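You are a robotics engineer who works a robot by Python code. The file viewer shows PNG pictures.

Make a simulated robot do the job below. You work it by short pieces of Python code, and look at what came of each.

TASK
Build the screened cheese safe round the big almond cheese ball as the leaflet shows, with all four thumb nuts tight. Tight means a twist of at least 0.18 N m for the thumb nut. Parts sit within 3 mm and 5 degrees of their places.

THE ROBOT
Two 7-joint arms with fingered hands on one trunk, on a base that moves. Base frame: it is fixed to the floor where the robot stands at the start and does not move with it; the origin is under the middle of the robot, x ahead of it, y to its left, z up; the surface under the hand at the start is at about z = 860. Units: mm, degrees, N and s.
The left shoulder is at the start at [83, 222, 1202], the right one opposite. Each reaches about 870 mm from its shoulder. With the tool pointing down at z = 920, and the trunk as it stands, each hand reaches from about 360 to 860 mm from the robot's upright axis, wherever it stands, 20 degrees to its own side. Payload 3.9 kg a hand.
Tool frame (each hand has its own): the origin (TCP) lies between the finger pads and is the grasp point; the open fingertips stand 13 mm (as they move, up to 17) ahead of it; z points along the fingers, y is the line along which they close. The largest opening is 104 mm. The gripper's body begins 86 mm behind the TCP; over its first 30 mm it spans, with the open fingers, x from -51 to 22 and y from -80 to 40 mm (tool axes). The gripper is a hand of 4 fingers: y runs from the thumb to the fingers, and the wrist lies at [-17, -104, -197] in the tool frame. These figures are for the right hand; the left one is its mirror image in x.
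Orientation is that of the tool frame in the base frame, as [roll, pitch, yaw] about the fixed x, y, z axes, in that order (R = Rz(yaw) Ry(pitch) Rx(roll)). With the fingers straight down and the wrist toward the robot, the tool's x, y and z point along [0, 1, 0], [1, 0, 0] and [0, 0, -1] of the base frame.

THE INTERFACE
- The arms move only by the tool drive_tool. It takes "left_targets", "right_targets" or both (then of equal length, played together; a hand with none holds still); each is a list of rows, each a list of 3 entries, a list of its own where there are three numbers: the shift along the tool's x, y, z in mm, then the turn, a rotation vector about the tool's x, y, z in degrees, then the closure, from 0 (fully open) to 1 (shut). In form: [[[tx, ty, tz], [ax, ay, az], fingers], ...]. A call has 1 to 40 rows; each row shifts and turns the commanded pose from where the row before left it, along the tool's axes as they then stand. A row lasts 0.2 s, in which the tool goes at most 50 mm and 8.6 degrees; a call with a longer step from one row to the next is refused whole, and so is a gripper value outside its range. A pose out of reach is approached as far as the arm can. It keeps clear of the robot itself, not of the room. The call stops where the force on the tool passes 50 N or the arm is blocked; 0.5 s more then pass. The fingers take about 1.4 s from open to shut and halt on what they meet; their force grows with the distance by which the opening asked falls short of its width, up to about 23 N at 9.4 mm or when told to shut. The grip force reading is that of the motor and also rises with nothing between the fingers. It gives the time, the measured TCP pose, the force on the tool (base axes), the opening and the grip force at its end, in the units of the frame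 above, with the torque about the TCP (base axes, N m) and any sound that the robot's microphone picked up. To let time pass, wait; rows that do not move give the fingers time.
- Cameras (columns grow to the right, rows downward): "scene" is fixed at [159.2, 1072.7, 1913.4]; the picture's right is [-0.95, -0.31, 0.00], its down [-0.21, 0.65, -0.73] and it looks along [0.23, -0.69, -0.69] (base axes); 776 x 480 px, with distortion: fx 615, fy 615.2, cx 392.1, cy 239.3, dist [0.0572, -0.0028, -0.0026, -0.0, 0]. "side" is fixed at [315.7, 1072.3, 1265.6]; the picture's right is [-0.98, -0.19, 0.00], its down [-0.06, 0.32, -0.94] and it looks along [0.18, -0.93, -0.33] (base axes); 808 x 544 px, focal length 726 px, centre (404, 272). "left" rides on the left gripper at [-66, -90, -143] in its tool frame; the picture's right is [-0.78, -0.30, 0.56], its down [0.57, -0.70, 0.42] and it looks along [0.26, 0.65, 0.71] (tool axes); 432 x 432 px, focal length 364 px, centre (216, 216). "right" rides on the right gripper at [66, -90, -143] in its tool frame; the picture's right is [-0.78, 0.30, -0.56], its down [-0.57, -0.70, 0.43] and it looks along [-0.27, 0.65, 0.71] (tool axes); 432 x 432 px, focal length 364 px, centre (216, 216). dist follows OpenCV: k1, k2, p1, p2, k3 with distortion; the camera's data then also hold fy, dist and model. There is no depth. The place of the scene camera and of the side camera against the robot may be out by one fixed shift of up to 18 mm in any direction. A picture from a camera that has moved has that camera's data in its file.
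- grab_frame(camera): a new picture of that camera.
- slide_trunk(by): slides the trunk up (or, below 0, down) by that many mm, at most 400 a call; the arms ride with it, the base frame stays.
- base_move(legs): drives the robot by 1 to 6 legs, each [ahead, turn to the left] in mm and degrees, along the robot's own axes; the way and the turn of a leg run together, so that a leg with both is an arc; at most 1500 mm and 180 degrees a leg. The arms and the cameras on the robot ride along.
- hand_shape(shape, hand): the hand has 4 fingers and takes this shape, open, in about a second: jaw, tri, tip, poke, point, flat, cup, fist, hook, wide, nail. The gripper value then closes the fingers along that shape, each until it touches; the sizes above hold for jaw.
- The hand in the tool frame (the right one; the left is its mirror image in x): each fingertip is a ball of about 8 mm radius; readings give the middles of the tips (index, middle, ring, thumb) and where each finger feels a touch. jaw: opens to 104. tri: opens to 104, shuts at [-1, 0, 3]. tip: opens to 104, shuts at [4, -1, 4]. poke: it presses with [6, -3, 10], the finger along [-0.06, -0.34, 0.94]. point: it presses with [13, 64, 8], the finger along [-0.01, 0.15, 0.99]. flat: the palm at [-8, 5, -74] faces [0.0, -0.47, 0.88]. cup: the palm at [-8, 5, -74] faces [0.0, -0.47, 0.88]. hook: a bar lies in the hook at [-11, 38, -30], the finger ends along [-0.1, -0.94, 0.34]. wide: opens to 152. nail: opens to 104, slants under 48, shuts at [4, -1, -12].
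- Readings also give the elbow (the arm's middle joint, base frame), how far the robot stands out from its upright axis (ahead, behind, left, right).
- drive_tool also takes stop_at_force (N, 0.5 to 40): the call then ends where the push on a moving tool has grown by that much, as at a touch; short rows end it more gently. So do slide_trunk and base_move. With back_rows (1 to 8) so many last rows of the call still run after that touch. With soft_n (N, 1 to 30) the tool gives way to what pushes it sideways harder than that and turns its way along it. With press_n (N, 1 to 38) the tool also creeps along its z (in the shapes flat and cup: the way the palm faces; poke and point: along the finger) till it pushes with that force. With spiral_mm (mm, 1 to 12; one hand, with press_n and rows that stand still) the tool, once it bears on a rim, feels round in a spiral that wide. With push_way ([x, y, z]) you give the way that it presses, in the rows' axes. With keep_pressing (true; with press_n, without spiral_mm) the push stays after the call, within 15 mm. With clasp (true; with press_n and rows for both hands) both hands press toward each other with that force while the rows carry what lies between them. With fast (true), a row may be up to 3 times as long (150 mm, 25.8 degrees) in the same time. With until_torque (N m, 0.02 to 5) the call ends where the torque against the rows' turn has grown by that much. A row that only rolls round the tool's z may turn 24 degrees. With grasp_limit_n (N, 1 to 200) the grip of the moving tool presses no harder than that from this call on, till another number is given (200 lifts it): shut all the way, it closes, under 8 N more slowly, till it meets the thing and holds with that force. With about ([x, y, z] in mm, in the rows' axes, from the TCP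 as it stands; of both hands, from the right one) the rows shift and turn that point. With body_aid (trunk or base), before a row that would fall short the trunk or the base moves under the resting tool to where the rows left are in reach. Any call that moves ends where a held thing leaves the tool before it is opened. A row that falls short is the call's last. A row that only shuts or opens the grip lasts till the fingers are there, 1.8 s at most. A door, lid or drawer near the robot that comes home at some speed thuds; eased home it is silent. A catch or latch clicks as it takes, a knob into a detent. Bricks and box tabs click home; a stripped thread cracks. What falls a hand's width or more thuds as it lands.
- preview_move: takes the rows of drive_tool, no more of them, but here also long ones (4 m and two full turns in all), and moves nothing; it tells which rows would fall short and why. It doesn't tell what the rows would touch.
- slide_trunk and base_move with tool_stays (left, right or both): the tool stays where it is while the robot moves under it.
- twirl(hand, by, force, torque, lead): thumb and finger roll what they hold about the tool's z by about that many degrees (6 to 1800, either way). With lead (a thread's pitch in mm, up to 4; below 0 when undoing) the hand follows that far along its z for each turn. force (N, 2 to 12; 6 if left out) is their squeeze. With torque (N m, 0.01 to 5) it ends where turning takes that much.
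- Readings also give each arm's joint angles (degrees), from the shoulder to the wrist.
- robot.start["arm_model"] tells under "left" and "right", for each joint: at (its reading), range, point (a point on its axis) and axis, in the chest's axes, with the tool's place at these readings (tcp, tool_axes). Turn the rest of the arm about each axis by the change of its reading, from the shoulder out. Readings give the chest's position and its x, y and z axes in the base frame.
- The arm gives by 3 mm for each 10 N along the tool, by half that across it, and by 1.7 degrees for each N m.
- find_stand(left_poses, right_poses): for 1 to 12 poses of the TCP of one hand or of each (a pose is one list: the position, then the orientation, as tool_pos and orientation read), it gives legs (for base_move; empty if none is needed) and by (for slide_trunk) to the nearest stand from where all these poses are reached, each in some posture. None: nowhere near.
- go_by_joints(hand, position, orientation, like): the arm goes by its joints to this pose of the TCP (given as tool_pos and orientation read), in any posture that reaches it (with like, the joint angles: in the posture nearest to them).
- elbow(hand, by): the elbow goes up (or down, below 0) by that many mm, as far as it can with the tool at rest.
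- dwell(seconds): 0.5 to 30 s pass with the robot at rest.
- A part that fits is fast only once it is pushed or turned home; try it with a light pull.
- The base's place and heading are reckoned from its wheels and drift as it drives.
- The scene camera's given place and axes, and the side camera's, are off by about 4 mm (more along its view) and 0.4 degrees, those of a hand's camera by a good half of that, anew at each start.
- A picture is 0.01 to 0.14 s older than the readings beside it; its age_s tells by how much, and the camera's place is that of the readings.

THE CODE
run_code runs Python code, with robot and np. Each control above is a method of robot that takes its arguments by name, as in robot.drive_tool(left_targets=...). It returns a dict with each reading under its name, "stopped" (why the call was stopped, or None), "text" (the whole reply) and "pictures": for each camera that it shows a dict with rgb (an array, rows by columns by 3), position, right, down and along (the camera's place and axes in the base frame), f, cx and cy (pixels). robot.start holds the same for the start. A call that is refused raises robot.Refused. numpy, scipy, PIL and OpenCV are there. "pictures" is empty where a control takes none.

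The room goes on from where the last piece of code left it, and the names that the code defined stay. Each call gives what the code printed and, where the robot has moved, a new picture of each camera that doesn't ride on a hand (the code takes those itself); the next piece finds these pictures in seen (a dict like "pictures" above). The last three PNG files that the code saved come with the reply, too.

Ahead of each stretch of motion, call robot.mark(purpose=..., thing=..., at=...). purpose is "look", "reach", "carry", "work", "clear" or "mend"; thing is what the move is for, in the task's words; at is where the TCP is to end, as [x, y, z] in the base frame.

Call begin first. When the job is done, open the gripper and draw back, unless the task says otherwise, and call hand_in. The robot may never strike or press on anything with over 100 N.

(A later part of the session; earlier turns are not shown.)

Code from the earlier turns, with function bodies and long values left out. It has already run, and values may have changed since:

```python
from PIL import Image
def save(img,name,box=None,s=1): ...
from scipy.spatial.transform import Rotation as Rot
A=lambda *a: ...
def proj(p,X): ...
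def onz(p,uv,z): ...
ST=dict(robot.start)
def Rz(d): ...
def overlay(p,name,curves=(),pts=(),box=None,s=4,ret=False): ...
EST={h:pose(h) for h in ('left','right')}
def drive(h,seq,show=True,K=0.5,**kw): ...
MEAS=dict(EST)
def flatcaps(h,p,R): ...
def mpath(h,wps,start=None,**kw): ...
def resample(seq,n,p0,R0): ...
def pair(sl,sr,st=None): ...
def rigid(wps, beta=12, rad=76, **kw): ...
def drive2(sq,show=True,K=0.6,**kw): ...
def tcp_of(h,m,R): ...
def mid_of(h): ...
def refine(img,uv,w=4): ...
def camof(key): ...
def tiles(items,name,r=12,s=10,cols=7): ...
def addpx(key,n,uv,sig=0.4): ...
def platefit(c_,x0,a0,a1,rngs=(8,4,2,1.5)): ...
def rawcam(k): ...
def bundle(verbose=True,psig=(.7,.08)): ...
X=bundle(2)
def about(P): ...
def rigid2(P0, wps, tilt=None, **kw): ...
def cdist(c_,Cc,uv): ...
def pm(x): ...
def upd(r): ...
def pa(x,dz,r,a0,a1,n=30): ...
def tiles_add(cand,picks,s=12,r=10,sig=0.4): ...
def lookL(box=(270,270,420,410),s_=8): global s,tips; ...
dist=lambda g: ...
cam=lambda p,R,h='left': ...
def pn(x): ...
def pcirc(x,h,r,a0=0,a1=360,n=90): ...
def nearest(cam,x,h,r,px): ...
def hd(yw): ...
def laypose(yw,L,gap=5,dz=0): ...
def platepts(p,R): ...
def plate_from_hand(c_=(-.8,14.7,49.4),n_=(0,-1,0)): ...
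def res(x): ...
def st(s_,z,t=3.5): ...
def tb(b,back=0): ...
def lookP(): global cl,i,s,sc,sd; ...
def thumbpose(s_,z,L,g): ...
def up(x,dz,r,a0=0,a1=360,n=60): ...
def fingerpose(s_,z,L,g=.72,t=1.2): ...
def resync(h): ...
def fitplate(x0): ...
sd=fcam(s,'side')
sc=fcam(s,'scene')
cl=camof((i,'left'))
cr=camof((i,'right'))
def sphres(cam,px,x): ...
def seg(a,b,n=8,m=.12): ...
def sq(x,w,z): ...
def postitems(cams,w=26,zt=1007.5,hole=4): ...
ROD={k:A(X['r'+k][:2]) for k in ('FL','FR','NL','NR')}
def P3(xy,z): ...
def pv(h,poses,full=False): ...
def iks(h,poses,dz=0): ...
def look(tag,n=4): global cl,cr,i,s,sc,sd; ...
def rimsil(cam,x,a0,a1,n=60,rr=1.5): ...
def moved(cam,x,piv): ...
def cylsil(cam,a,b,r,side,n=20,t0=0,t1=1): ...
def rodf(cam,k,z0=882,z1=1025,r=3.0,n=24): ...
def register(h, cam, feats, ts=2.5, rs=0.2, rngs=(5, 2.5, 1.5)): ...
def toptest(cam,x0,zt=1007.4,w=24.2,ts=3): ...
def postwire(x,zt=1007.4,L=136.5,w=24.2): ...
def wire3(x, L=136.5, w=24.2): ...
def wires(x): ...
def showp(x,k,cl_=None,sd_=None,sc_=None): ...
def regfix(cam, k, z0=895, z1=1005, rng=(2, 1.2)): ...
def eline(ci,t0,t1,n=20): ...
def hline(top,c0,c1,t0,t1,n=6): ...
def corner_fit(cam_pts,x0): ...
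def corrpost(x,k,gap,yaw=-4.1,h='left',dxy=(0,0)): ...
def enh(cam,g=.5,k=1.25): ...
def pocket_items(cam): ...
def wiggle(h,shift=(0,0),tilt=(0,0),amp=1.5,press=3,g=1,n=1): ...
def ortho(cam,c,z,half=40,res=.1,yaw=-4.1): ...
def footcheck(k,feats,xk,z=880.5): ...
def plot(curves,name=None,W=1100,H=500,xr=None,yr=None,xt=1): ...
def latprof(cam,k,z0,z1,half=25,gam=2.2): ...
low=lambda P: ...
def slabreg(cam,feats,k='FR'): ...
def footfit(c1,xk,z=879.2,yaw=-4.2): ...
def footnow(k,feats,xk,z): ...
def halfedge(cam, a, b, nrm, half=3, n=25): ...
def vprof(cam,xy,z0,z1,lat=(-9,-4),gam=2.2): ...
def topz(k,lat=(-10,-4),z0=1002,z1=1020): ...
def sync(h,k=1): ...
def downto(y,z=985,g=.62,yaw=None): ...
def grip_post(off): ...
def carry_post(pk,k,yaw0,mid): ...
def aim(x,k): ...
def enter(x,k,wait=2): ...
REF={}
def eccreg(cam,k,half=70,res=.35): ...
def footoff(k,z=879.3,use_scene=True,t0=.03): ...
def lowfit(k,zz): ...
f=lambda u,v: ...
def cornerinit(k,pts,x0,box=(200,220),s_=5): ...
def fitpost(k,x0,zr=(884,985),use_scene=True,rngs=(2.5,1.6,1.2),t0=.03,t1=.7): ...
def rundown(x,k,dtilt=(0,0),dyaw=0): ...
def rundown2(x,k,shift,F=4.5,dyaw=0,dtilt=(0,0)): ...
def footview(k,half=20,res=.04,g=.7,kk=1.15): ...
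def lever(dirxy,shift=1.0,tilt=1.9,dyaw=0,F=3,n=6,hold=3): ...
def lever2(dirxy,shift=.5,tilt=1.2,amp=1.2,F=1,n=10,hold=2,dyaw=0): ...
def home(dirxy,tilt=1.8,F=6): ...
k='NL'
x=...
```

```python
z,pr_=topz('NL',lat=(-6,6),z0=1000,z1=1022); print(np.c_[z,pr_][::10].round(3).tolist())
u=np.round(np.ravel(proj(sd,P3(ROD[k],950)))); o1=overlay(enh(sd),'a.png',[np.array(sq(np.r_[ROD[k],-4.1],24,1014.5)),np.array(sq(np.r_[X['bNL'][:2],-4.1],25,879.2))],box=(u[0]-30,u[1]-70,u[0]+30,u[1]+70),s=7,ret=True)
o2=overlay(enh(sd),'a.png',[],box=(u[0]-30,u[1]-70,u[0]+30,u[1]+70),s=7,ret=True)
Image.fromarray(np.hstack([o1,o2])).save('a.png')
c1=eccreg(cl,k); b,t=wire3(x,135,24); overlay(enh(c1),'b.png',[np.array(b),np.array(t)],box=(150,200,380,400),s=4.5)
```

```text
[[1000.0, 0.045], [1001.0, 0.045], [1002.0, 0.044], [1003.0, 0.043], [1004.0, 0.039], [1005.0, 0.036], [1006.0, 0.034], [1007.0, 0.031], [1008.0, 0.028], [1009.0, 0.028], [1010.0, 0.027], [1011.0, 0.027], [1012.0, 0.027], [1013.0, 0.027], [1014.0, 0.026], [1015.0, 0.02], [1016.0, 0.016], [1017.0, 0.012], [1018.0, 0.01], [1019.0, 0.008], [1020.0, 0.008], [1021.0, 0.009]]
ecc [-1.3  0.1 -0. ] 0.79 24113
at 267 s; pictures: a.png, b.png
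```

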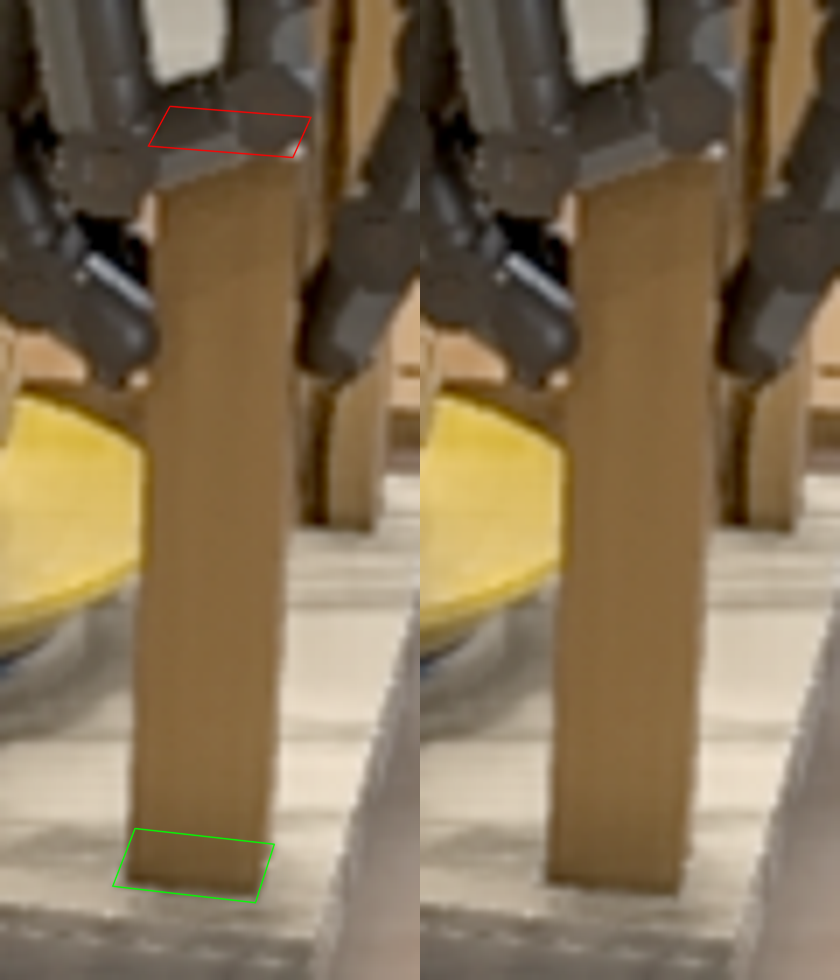

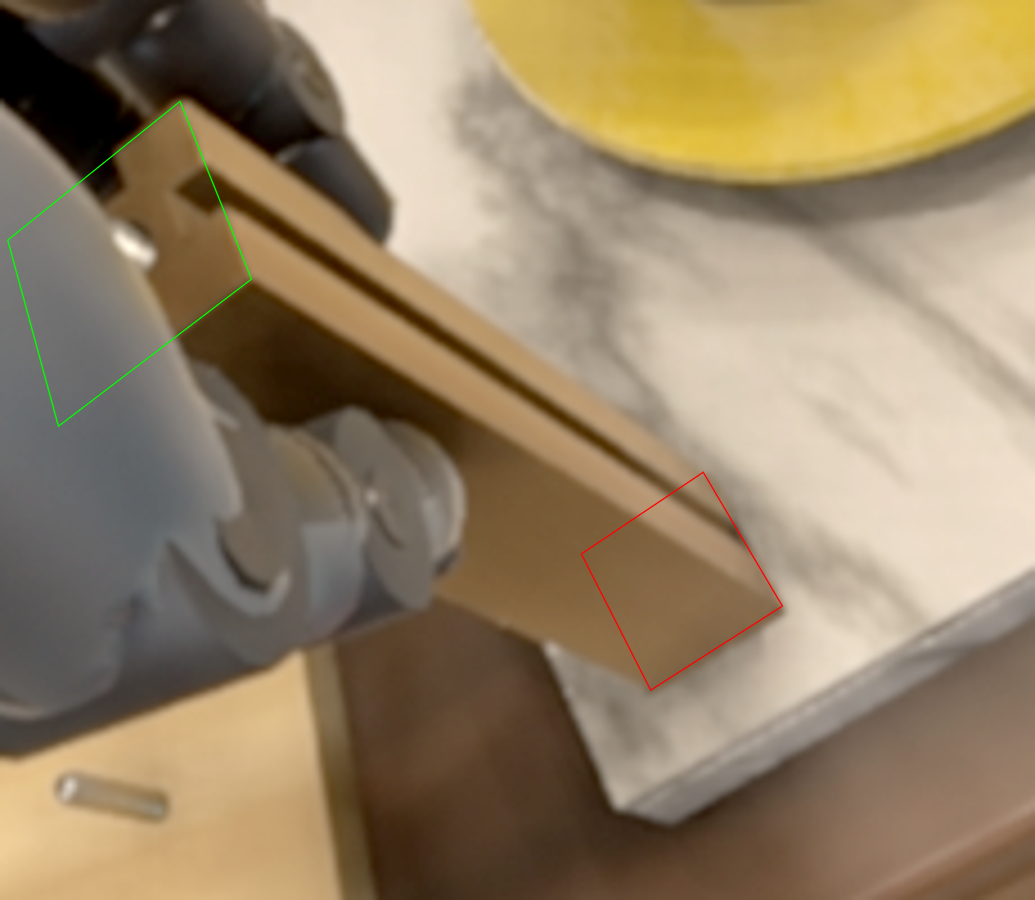

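```python
robot.mark(purpose='work',thing='post',at=[360,246,978])
lever2((1,1.1),shift=1.8,tilt=1.0,dyaw=-1.0,amp=1.0)
look('foot NL',10); footview(k)
```

```text
t 269.7 stopped: None
  left [359.0, 245.0, 982.4] [177.2, -0.3, 83.6] F [0.5, -0.6, 1.0] T [-0.02, 0.02, 0.0] w 19.8 g 19.5 el [-100.9, 267.7, 1187.8] q [-17.8, 14.3, -12.0, 110.5, -156.7, 52.5, 159.3]
    left_mean force : [-0.63, 0.43, -0.09]
    left_touch : [[-9.0, 14.3, 2.0], [10.5, 13.4, 3.3], None, [0.0, -10.8, 2.1]]
    right_mean force : [0.02, 0.09, 0.2]
    left joints allow a turn about the tool's z of : [340.0, 0.0]
  fused [358.59 244.51 982.47] meas-target [-1.23 -1.44 -0.48] [-0.14  0.02 -0.06] rows 12
went 0.4751847035103083 below rim 0.9012886130122979
ecc [-0.8  0.4  0. ] 0.78 23989
at 270 s; pictures: scene, side, b.png
```

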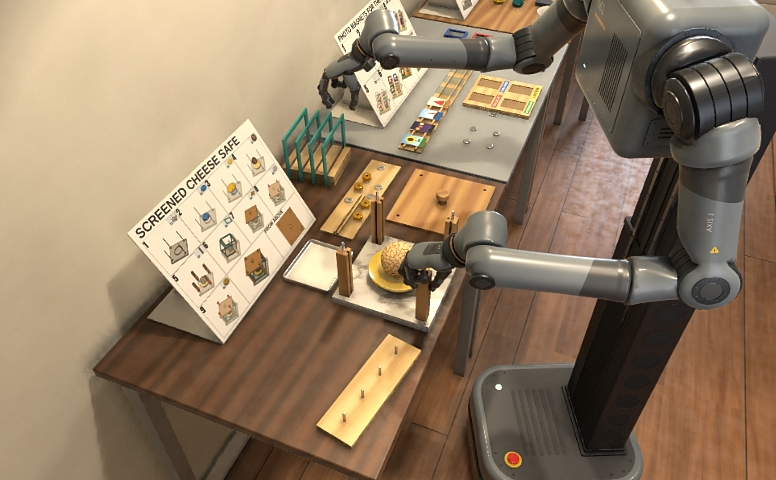

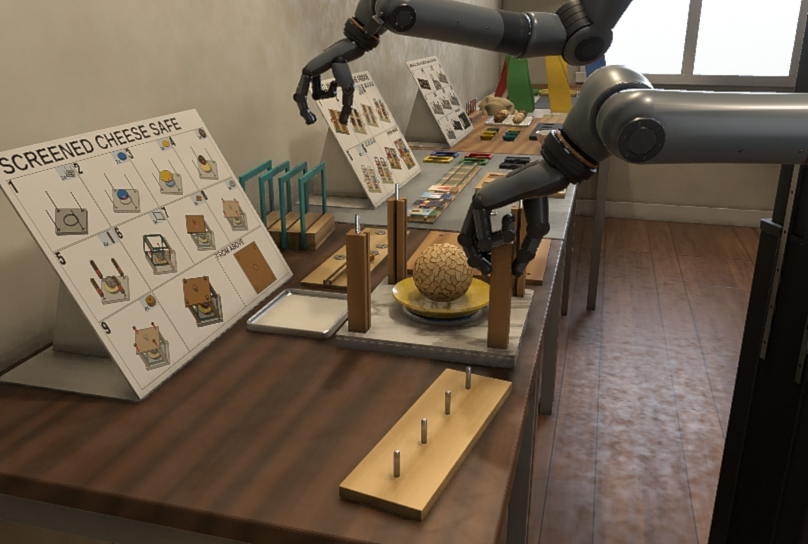

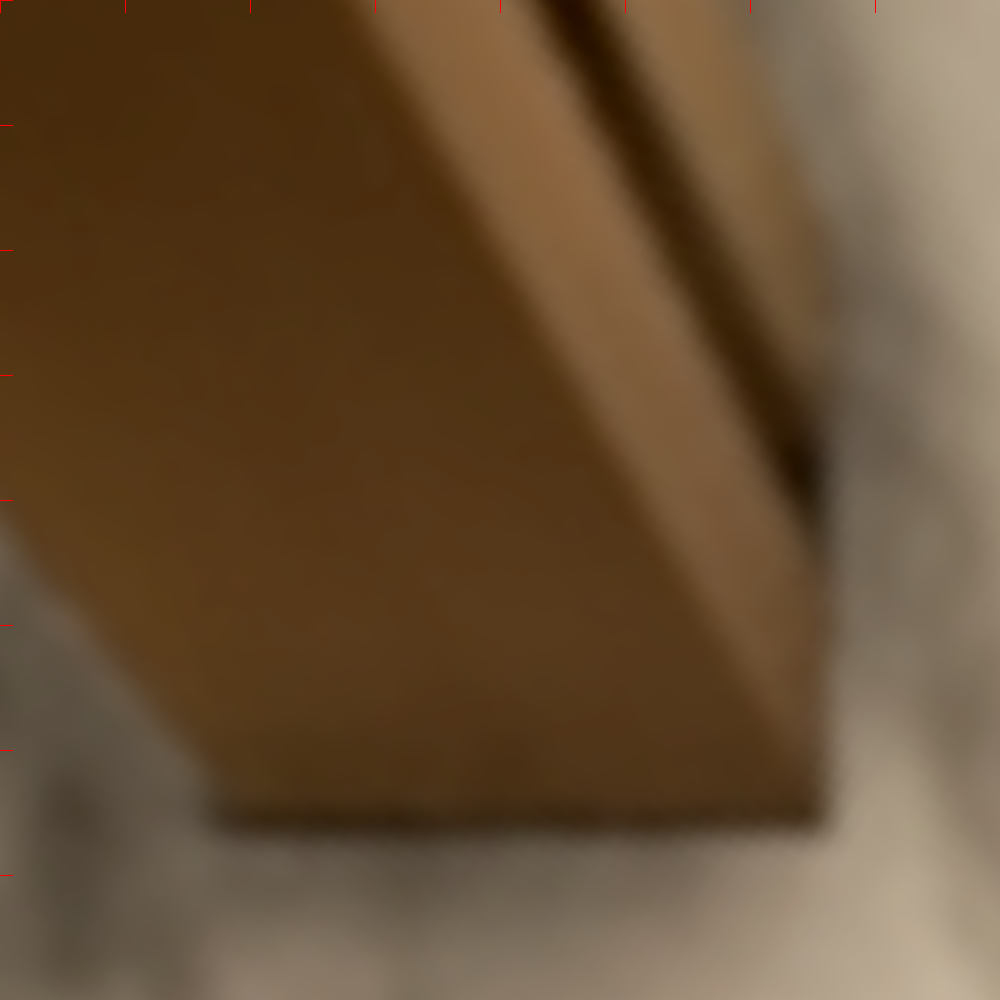

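```python
lever2((.1,1),shift=1.3,tilt=1.0,dyaw=0,amp=1.0,F=1.5,n=10,hold=3)
look('foot NL',10); footview(k)
```

```text
t 272.6 stopped: None
  left [359.4, 247.1, 982.3] [177.3, -1.0, 83.6] F [-0.2, -0.9, 0.4] T [-0.02, 0.0, -0.02] w 19.9 g 20.2 el [-98.3, 266.7, 1185.5] q [-17.9, 13.9, -12.1, 110.6, -157.8, 52.5, 159.2]
    left_mean force : [0.28, -0.5, 0.9]
    left_touch : [[-8.3, 14.2, 2.8], [11.3, 13.4, 3.4], None, [0.4, -10.1, 1.8]]
    right_mean force : [0.1, -0.06, -0.23]
    left joints allow a turn about the tool's z of : [340.0, 0.0]
  fused [359.39 247.22 982.25] meas-target [ 0.66  1.42 -0.21] [-0.25  0.06  0.04] rows 13
went 0.21430669791698165 below rim 1.1155953109292795
ecc [-1.2 -1.6 -0. ] 0.78 23984
at 273 s; pictures: scene, side, b.png
```

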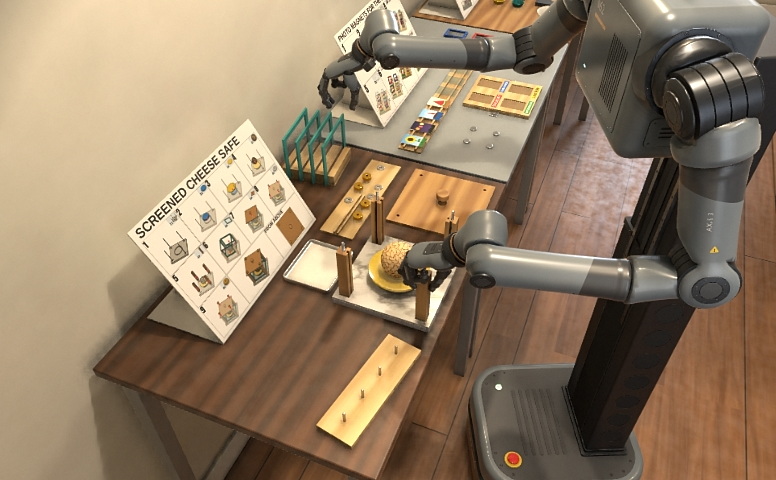

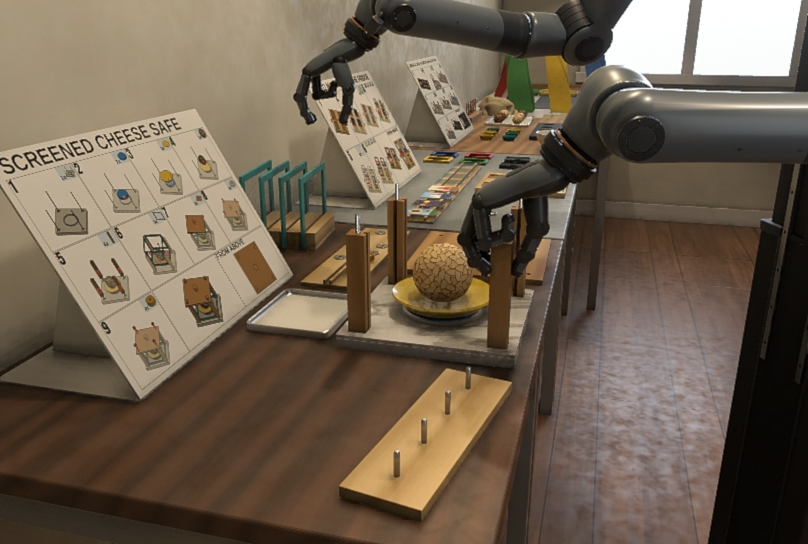

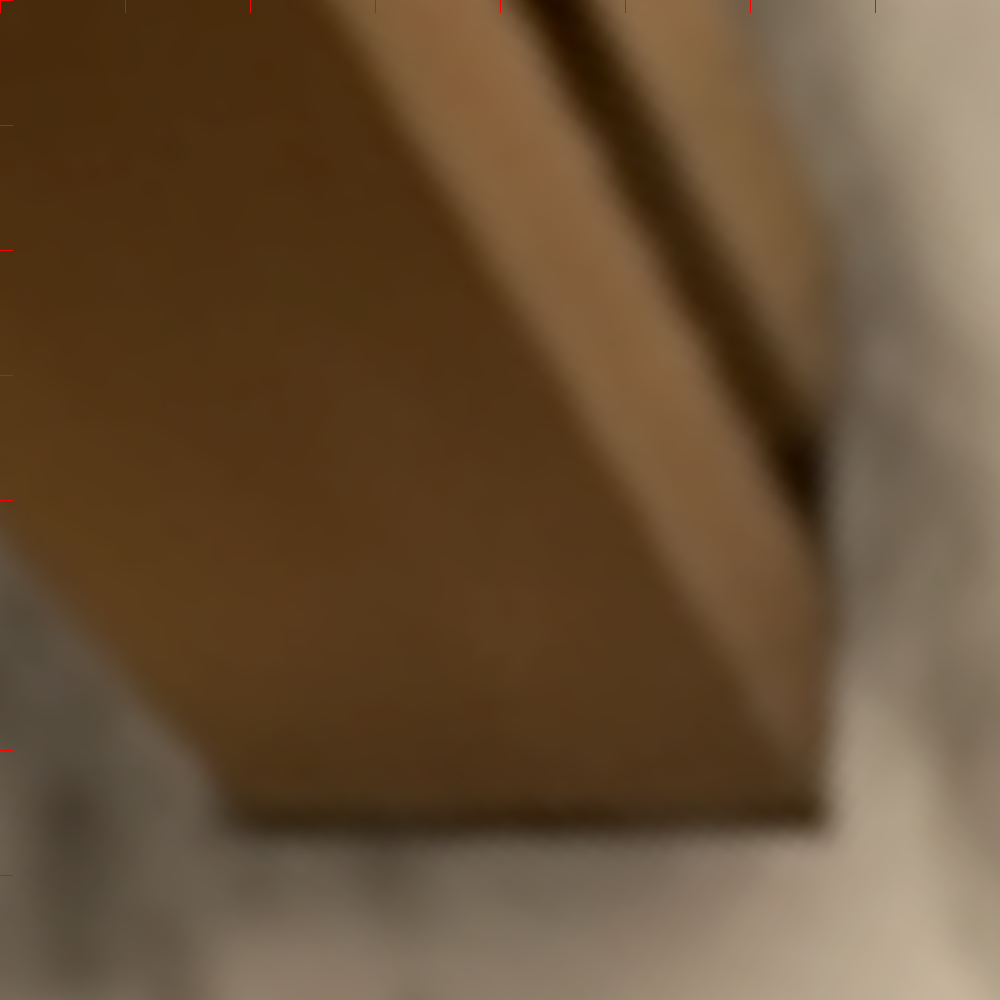

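```python
home((.3,1),tilt=.6,F=5)
look('foot NL',10); footview(k)
u=np.round(np.ravel(proj(sc,P3(ROD[k],980)))); o1=overlay(enh(sc),'a.png',[],box=(u[0]-30,u[1]-45,u[0]+30,u[1]+45),s=10)
```

```text
t 274.2 stopped: None
  left [358.6, 246.3, 982.3] [177.5, -1.0, 83.6] F [-0.6, -0.4, 4.9] T [-0.01, -0.02, 0.01] w 20.6 g 19.9 el [-96.0, 269.8, 1187.3] q [-17.7, 13.9, -11.9, 110.3, -157.5, 52.7, 159.1]
    left_mean force : [-0.82, -0.88, 4.58]
    left_touch : [[-9.2, 12.7, 3.1], [10.6, 12.5, 3.0], None, [0.0, -10.8, 1.9]]
    right_mean force : [0.23, -0.09, -0.22]
    left joints allow a turn about the tool's z of : [340.0, 0.0]
  fused [359.41 245.49 982.25] meas-target [ 0.02 -1.73 -0.01] [ 0.41  0.03 -0.06] rows 7
went 0.006186714764680801 below rim 1.1217820256939603
ecc [-1.1 -0.1 -0. ] 0.78 24086
at 274 s; pictures: scene, side, b.png, a.png
```

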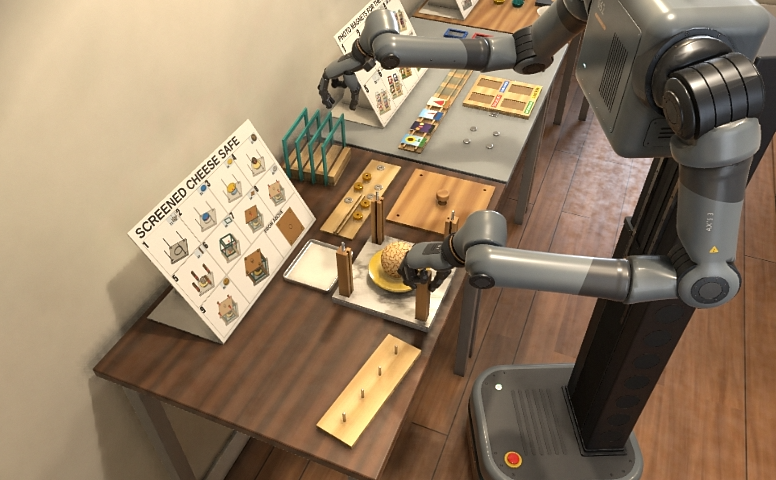

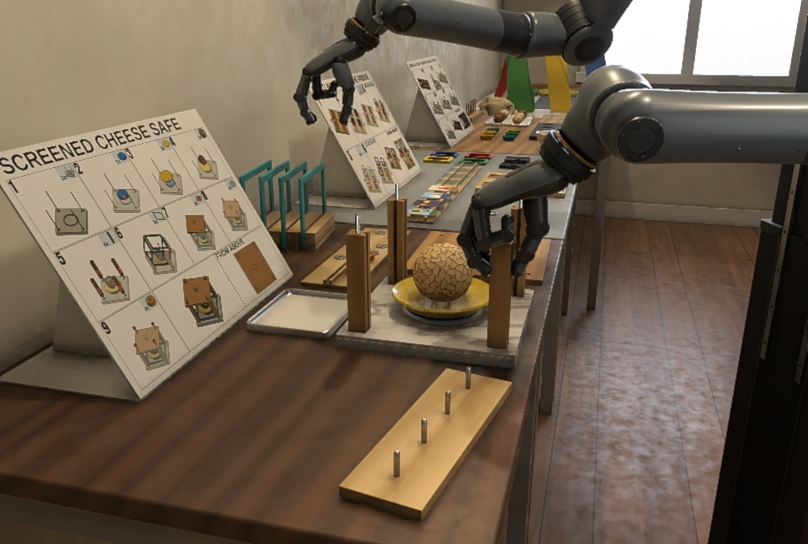

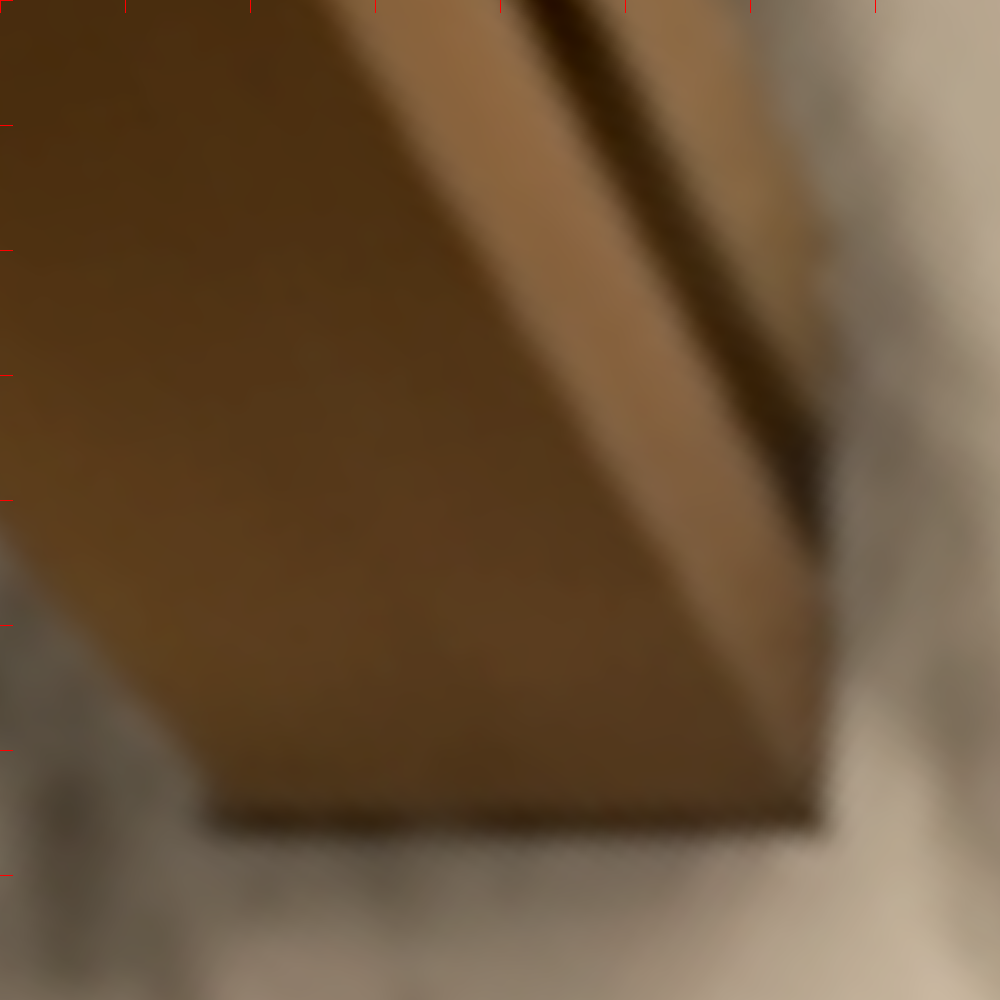

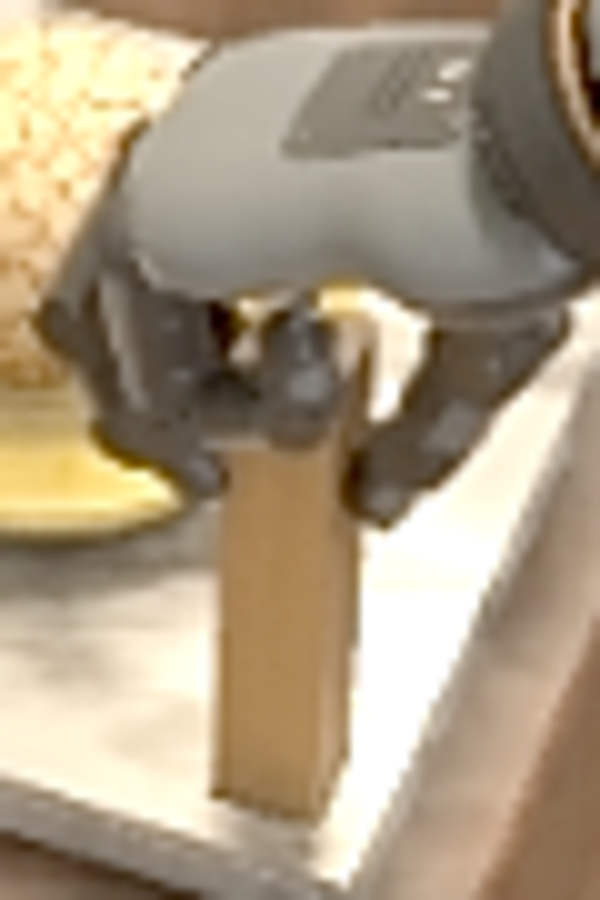

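```python
c1=eccreg(cl,k); o=ortho(c1,X['b'+k][:2],879.2,half=20,res=.04).astype(float); oR=ortho(REF[k],X['b'+k][:2],879.2,half=20,res=.04).astype(float)
Image.fromarray(ortho(enh(REF[k],.7,1.15),X['b'+k][:2],879.2,half=20,res=.04)).save('a.png')
print('right side, rows 640..760 (R,B) ; cols');
for r0,r1 in ((250,330),(650,760)):
    print([(c,int(o[r0:r1,c,0].mean()),int(o[r0:r1,c,2].mean()),int(oR[r0:r1,c,2].mean())) for c in range(770,880,10)])
print('bottom')
for c0,c1_ in ((260,400),(600,760)):
    print([(c,int(o[c,c0:c1_,0].mean()),int(o[c,c0:c1_,2].mean()),int(oR[c,c0:c1_,2].mean())) for c in range(760,880,10)])
x,off=footoff(k,z=879.2,t0=.05)
```

```text
ecc [-1.1 -0.1 -0. ] 0.78 24086
right side, rows 640..760 (R,B) ; cols
[(770, 101, 52, 65), (780, 102, 52, 64), (790, 101, 51, 65), (800, 99, 51, 67), (810, 98, 53, 70), (820, 99, 57, 75), (830, 101, 63, 82), (840, 103, 68, 88), (850, 104, 72, 93), (860, 106, 76, 97), (870, 107, 77, 99)]
[(770, 89, 45, 88), (780, 89, 45, 84), (790, 88, 45, 82), (800, 86, 44, 83), (810, 85, 45, 89), (820, 89, 52, 101), (830, 102, 67, 116), (840, 117, 83, 131), (850, 130, 96, 141), (860, 136, 101, 145), (870, 137, 102, 146)]
bottom
[(760, 71, 29, 84), (770, 70, 29, 83), (780, 69, 30, 83), (790, 68, 30, 82), (800, 64, 30, 82), (810, 57, 26, 84), (820, 52, 25, 89), (830, 55, 32, 99), (840, 67, 45, 111), (850, 79, 57, 122), (860, 86, 64, 128), (870, 90, 66, 130)]
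[(760, 72, 32, 113), (770, 72, 32, 111), (780, 72, 32, 110), (790, 70, 32, 108), (800, 67, 31, 107), (810, 61, 29, 107), (820, 59, 30, 110), (830, 69, 41, 118), (840, 86, 59, 128), (850, 103, 75, 139), (860, 113, 84, 146), (870, 118, 87, 150)]
ecc [-1.1 -0.1 -0. ] 0.78 24086
foot off [0.44, -0.45] z 879.1 tilt,yaw [-0.39, -0.32, -5.09] sd [0.19, 0.14, 0.4, 0.12, 0.19, 0.25]
at 274 s; pictures: a.png, b.png
```

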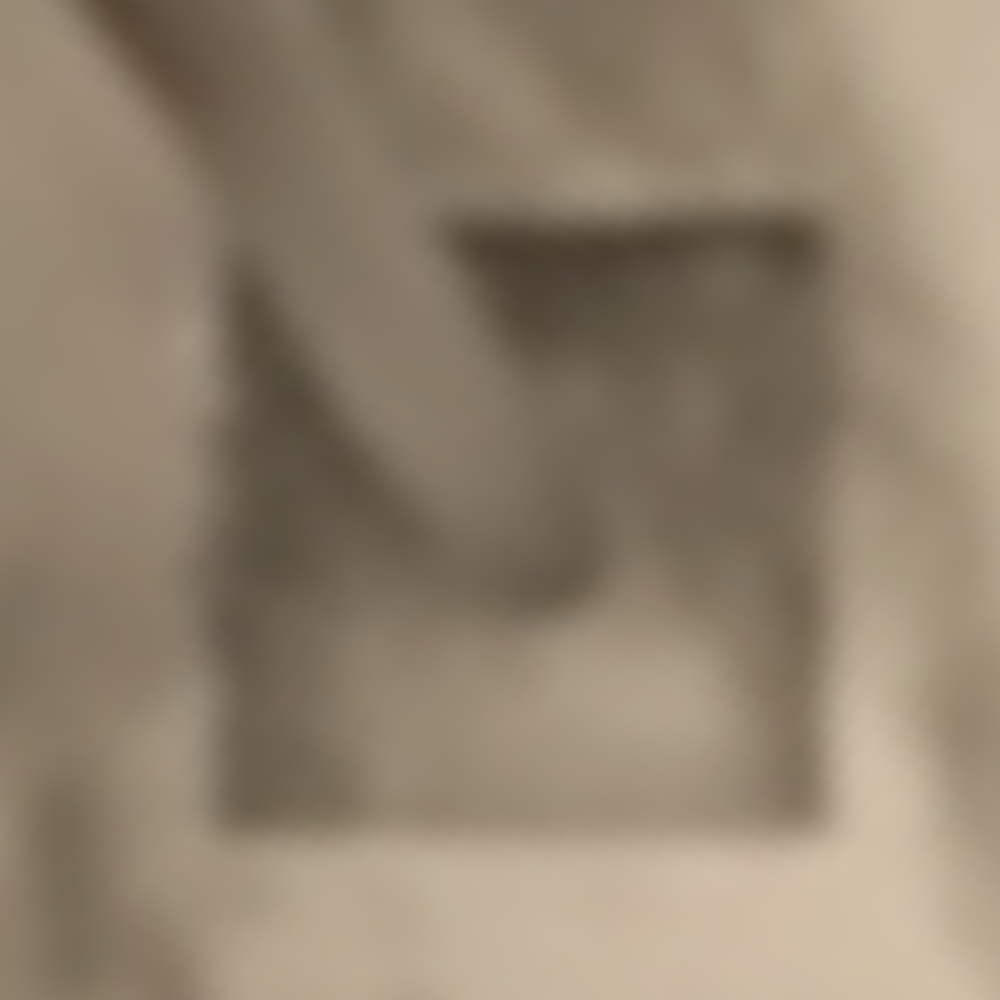

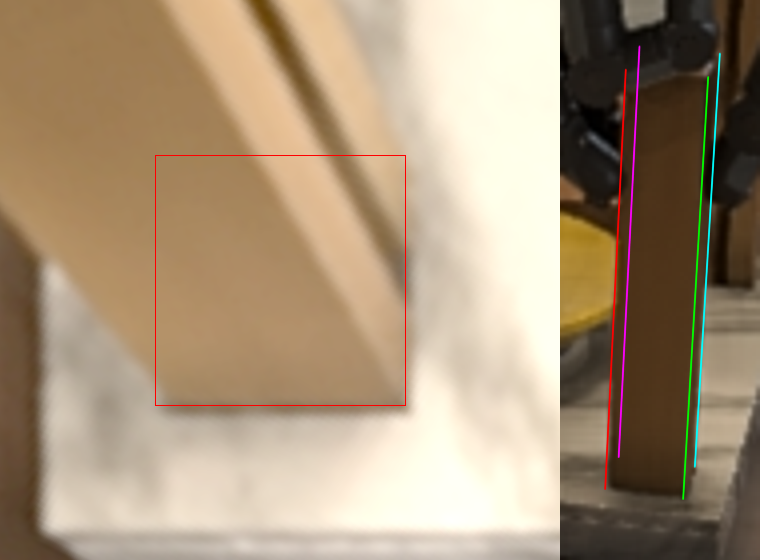

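```python
def lever3(shift,tilt,dyaw=0,amp=1.0,F=1,n=10,hold=3):
    p0,R0=EST['left']; z0=MEAS['left'][0][2]
    fs=np.r_[np.linspace(.2,1,n),[1]*hold]; ws=np.r_[amp*np.sin(np.arange(1,n+1)*2*np.pi/5),[0]*hold]
    seq=[(p0+f*A([shift[0],shift[1],0]),Rz(w+dyaw*min(1,2*f))*Rot.from_rotvec(np.radians(f*A([tilt[0],tilt[1],0])))*R0,1) for f,w in zip(fs,ws)]
    r=drive('left',seq,K=0,press_n=F); print('went',z0-MEAS['left'][0][2],'below rim',rundown.zrim-MEAS['left'][0][2])
lever3((-.5,2.0),(1.8,.4),dyaw=.6)
look('foot NL',10); footview(k)
```

```text
t 277.0 stopped: None
  left [358.3, 247.3, 980.2] [178.1, -2.1, 84.2] F [0.4, -5.3, 0.6] T [-0.03, -0.03, 0.0] w 20.6 g 19.8 el [-97.0, 262.9, 1184.3] q [-18.0, 13.0, -12.1, 110.8, -160.2, 53.1, 159.7]
    left_mean force : [0.75, -4.06, 1.02]
    left_touch : [[-9.1, 13.1, 2.5], [10.5, 12.8, 2.7], None, [0.3, -11.0, 2.2]]
    right_mean force : [0.1, 0.16, 0.15]
    left joints allow a turn about the tool's z of : [340.0, 0.0]
  fused [358.16 247.38 980.23] meas-target [-0.75 -0.11 -2.02] [-0.49  0.06  0.04] rows 13
went 2.016541414235917 below rim 3.138323439929877
ecc [-0.4 -1.1 -0. ] 0.78 24131
at 277 s; pictures: scene, side, b.png
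```

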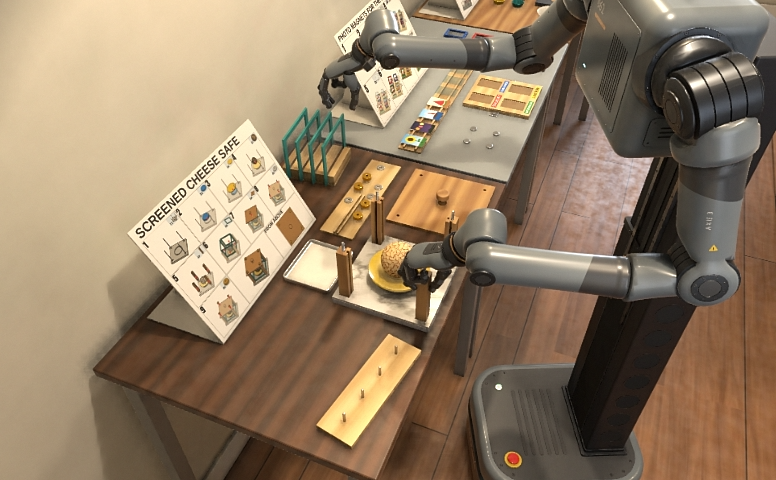

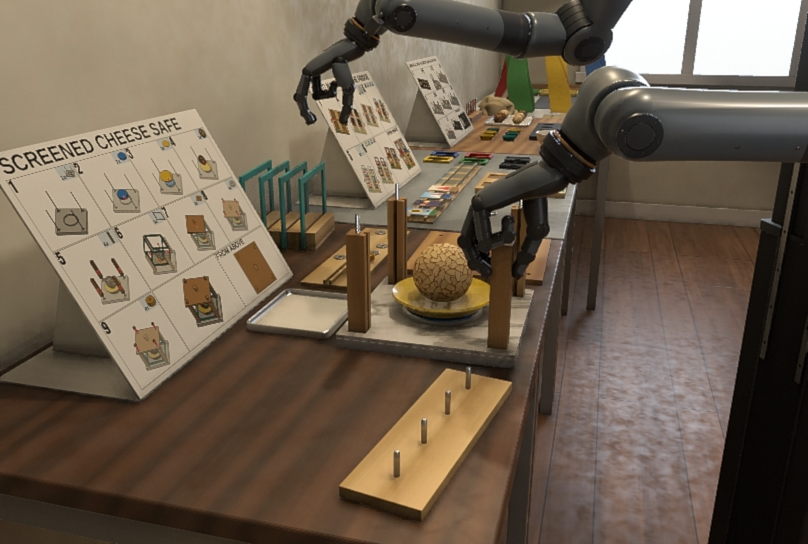

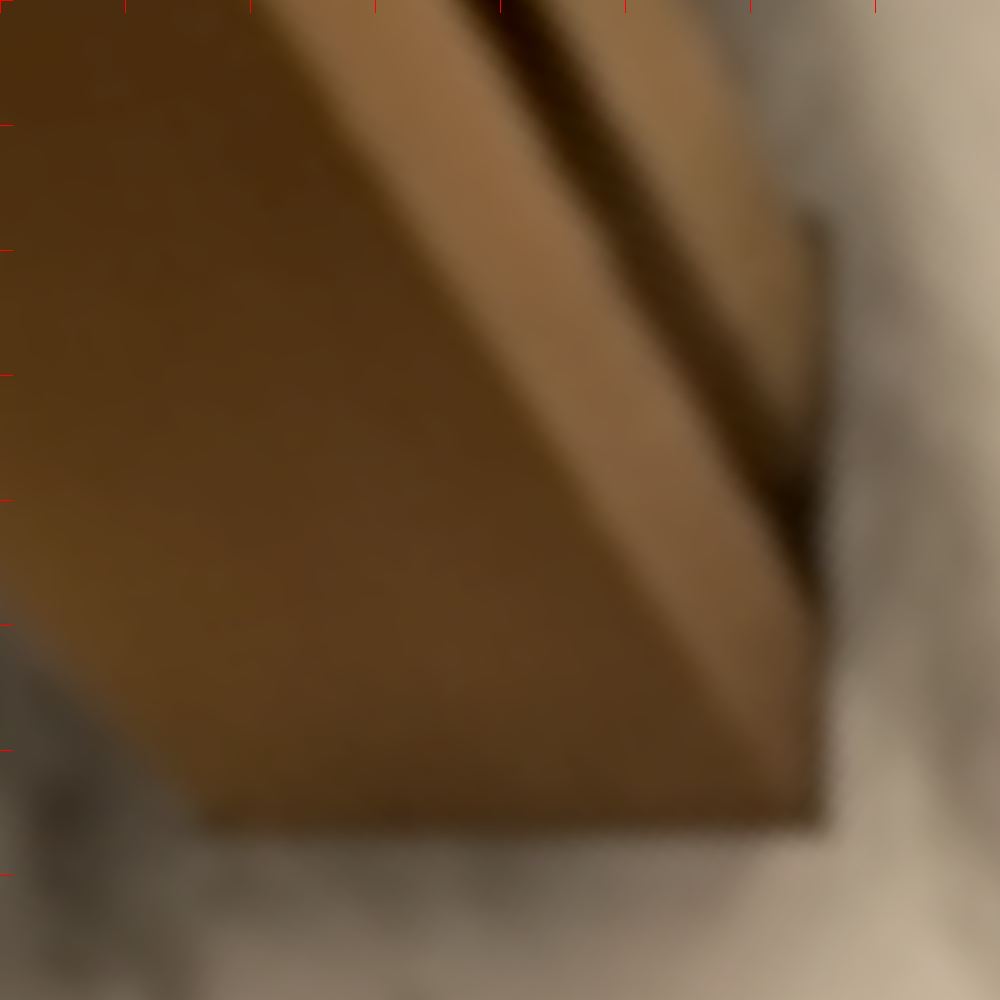

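```python
lever3((.3,-1.3),(-1.0,0),amp=0,F=6,n=4,hold=3)
look('home NL',8)
```

```text
t 278.6 stopped: None
  left [359.6, 248.4, 977.5] [177.8, -1.7, 84.2] F [-0.8, -2.7, 5.1] T [-0.03, 0.0, 0.04] w 20.7 g 19.6 el [-97.0, 262.9, 1184.3] q [-18.0, 13.0, -12.1, 110.0, -159.5, 52.1, 159.4]
    left_mean force : [-0.43, -2.78, 4.95]
    left_touch : [[-9.9, 12.4, 2.5], [10.9, 12.9, 2.6], None, [-0.3, -10.5, 2.2]]
    right_mean force : [-0.15, -0.1, -0.18]
    left joints allow a turn about the tool's z of : [340.0, 0.0]
  fused [359.34 246.92 977.06] meas-target [ 0.88  0.84 -3.17] [ 0.57 -0.33  0.01] rows 7
went 3.167689445980386 below rim 6.306012885910263
at 279 s; pictures: scene, side
```

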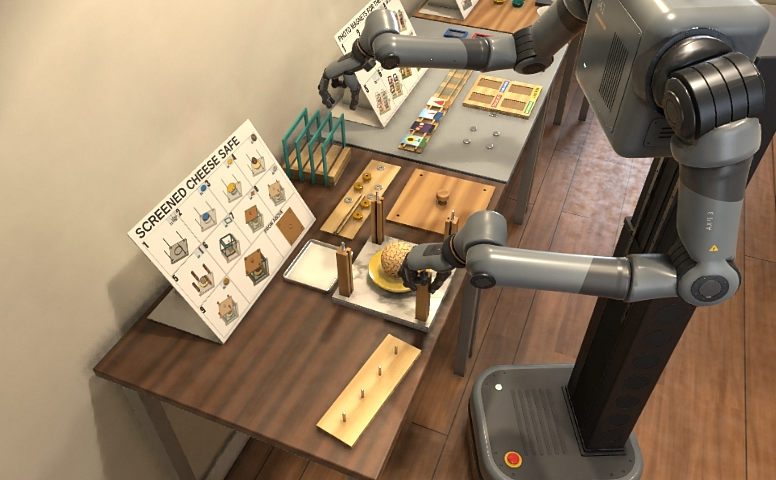

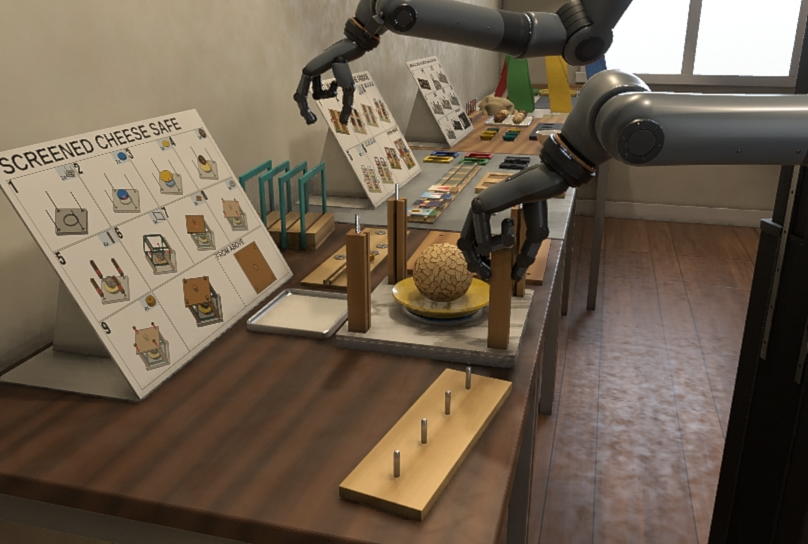

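```python
save(enh(cr,.7,1.15)['rgb'],'b.png',s=2.4)
save(enh(sd,.7,1.15)['rgb'],'a.png',box=(225,145,350,260),s=8)
save(enh(sc,.7,1.15)['rgb'],'c.png',box=(270,95,365,195),s=9)
print({k_:np.round(v,1).tolist() for k_,v in X.items() if k_.startswith('s') or k_.startswith('rack')})
print(ST['right_joint angles'],ST['right_tool_pos'],ST['right_orientation'])
```

```text
{'s1L': [844.7, -112.3, 994.6], 's1R': [851.6, -274.9, 993.8], 's2L': [808.9, -113.5, 994.6], 's2R': [816.2, -276.8, 993.0], 's3L': [772.9, -114.7, 994.8], 's3R': [780.4, -278.7, 992.8], 's4L': [736.8, -116.1, 995.1], 's4R': [743.3, -279.1, 994.7], 'sFL': [567.5, 255.9, 879.0], 'sFR': [551.0, 27.9, 879.4], 'sNL': [340.1, 272.8, 879.5], 'sNR': [323.3, 44.9, 879.4]}
[8.9, 35.7, -6.8, 96.7, 17.4, -68.2, 32.9] [699.9, -172.6, 1093.2] [-180.0, 0.1, 91.9]
at 279 s; pictures: b.png, a.png, c.png
```

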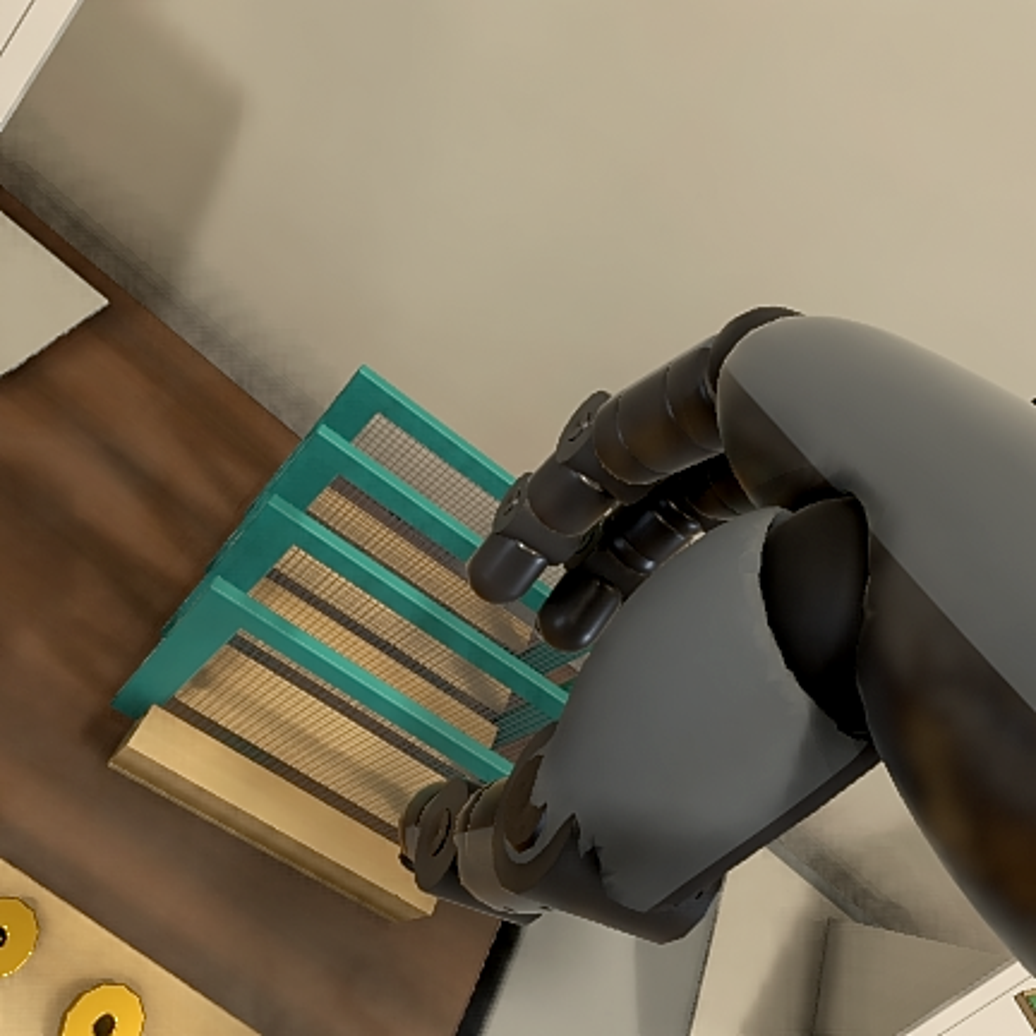

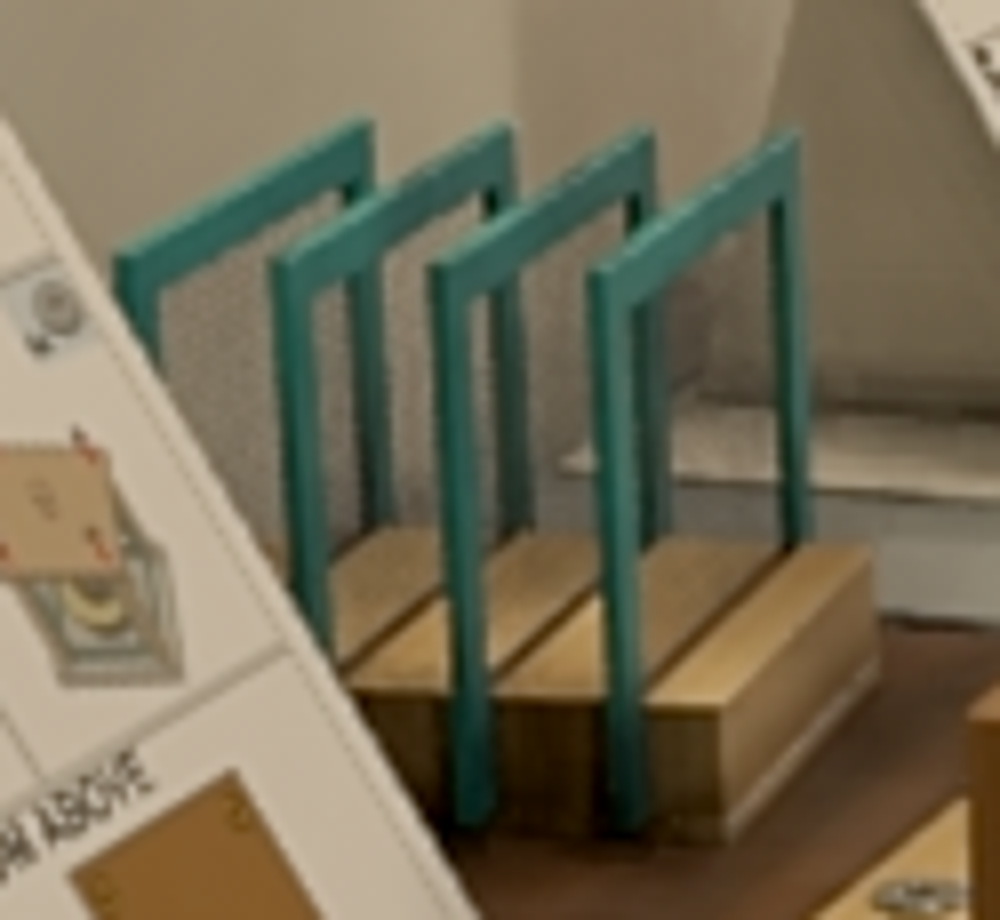

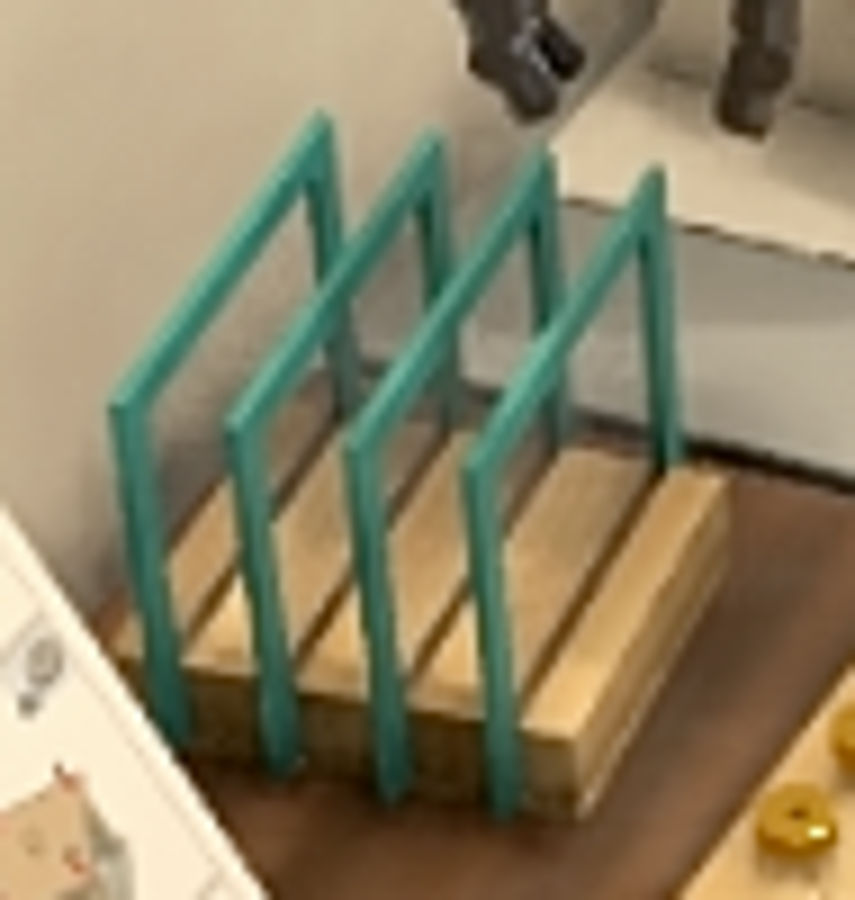

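```python
for uv in ((300,436),(150,310),(10,190),(775,850),(870,925)): print('table edge',onz(cr,A(uv)/2.4,861.5).round(1))
def scrR(x): return Rz(x[5])*Rot.from_euler('y',x[3],degrees=True)*Rot.from_euler('x',x[4],degrees=True)
# screen frame: origin = middle of top rail's top; x normal (away from thumb), y along (to the left), z up ; x[3] lean about y, x[4] roll about x
def sp(x,n,l,z): return A(x[:3])+scrR(x).apply([n,l,z])
def sl(a,b,n=12,t0=0,t1=1):
    def f(x):
        T,W,H,B=x[6:10]; g=lambda q:sp(x,q[0]*T/2,q[1]*W/2-q[3]*B*np.sign(q[1]),-q[2]*H-q[4]*B)
        P,Q=g(a),g(b); return seg(P+(Q-P)*t0,P+(Q-P)*t1,n,0)
    return f
def swire(x):
    T,W,H,B=x[6:10]; o=[]
    for n in (-T/2,T/2): o.append(np.array([sp(x,n,l,z) for l,z in ((W/2,0),(-W/2,0),(-W/2,-H),(W/2,-H))]))
    o.append(np.array([sp(x,-T/2,l,z) for l,z in ((W/2-B,-B),(-W/2+B,-B),(-W/2+B,-H+B),(W/2-B,-H+B))])); return o
SX={}
for n in (1,2,3,4):
    L,R_=A(X['s%dL'%n]),A(X['s%dR'%n]); SX[n]=np.r_[(L+R_)[:2]/2,994.8,0,0,2.3,5,164,132,15]
overlay(enh(cr,.7,1.15),'b.png',swire(SX[4])+swire(SX[1]),box=(30,130,260,400),s=4)
overlay(enh(sd,.7,1.15),'a.png',swire(SX[4])+swire(SX[1]),box=(225,145,350,260),s=8)
```

```text
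table edge [ 907.6 -108.9  861.5]
table edge [914.6 -12.3 861.5]
table edge [921.8  71.9 861.5]
table edge [ 871.9 -481.   861.5]
table edge [ 868.3 -568.7  861.5]
at 279 s; pictures: b.png, a.png
```

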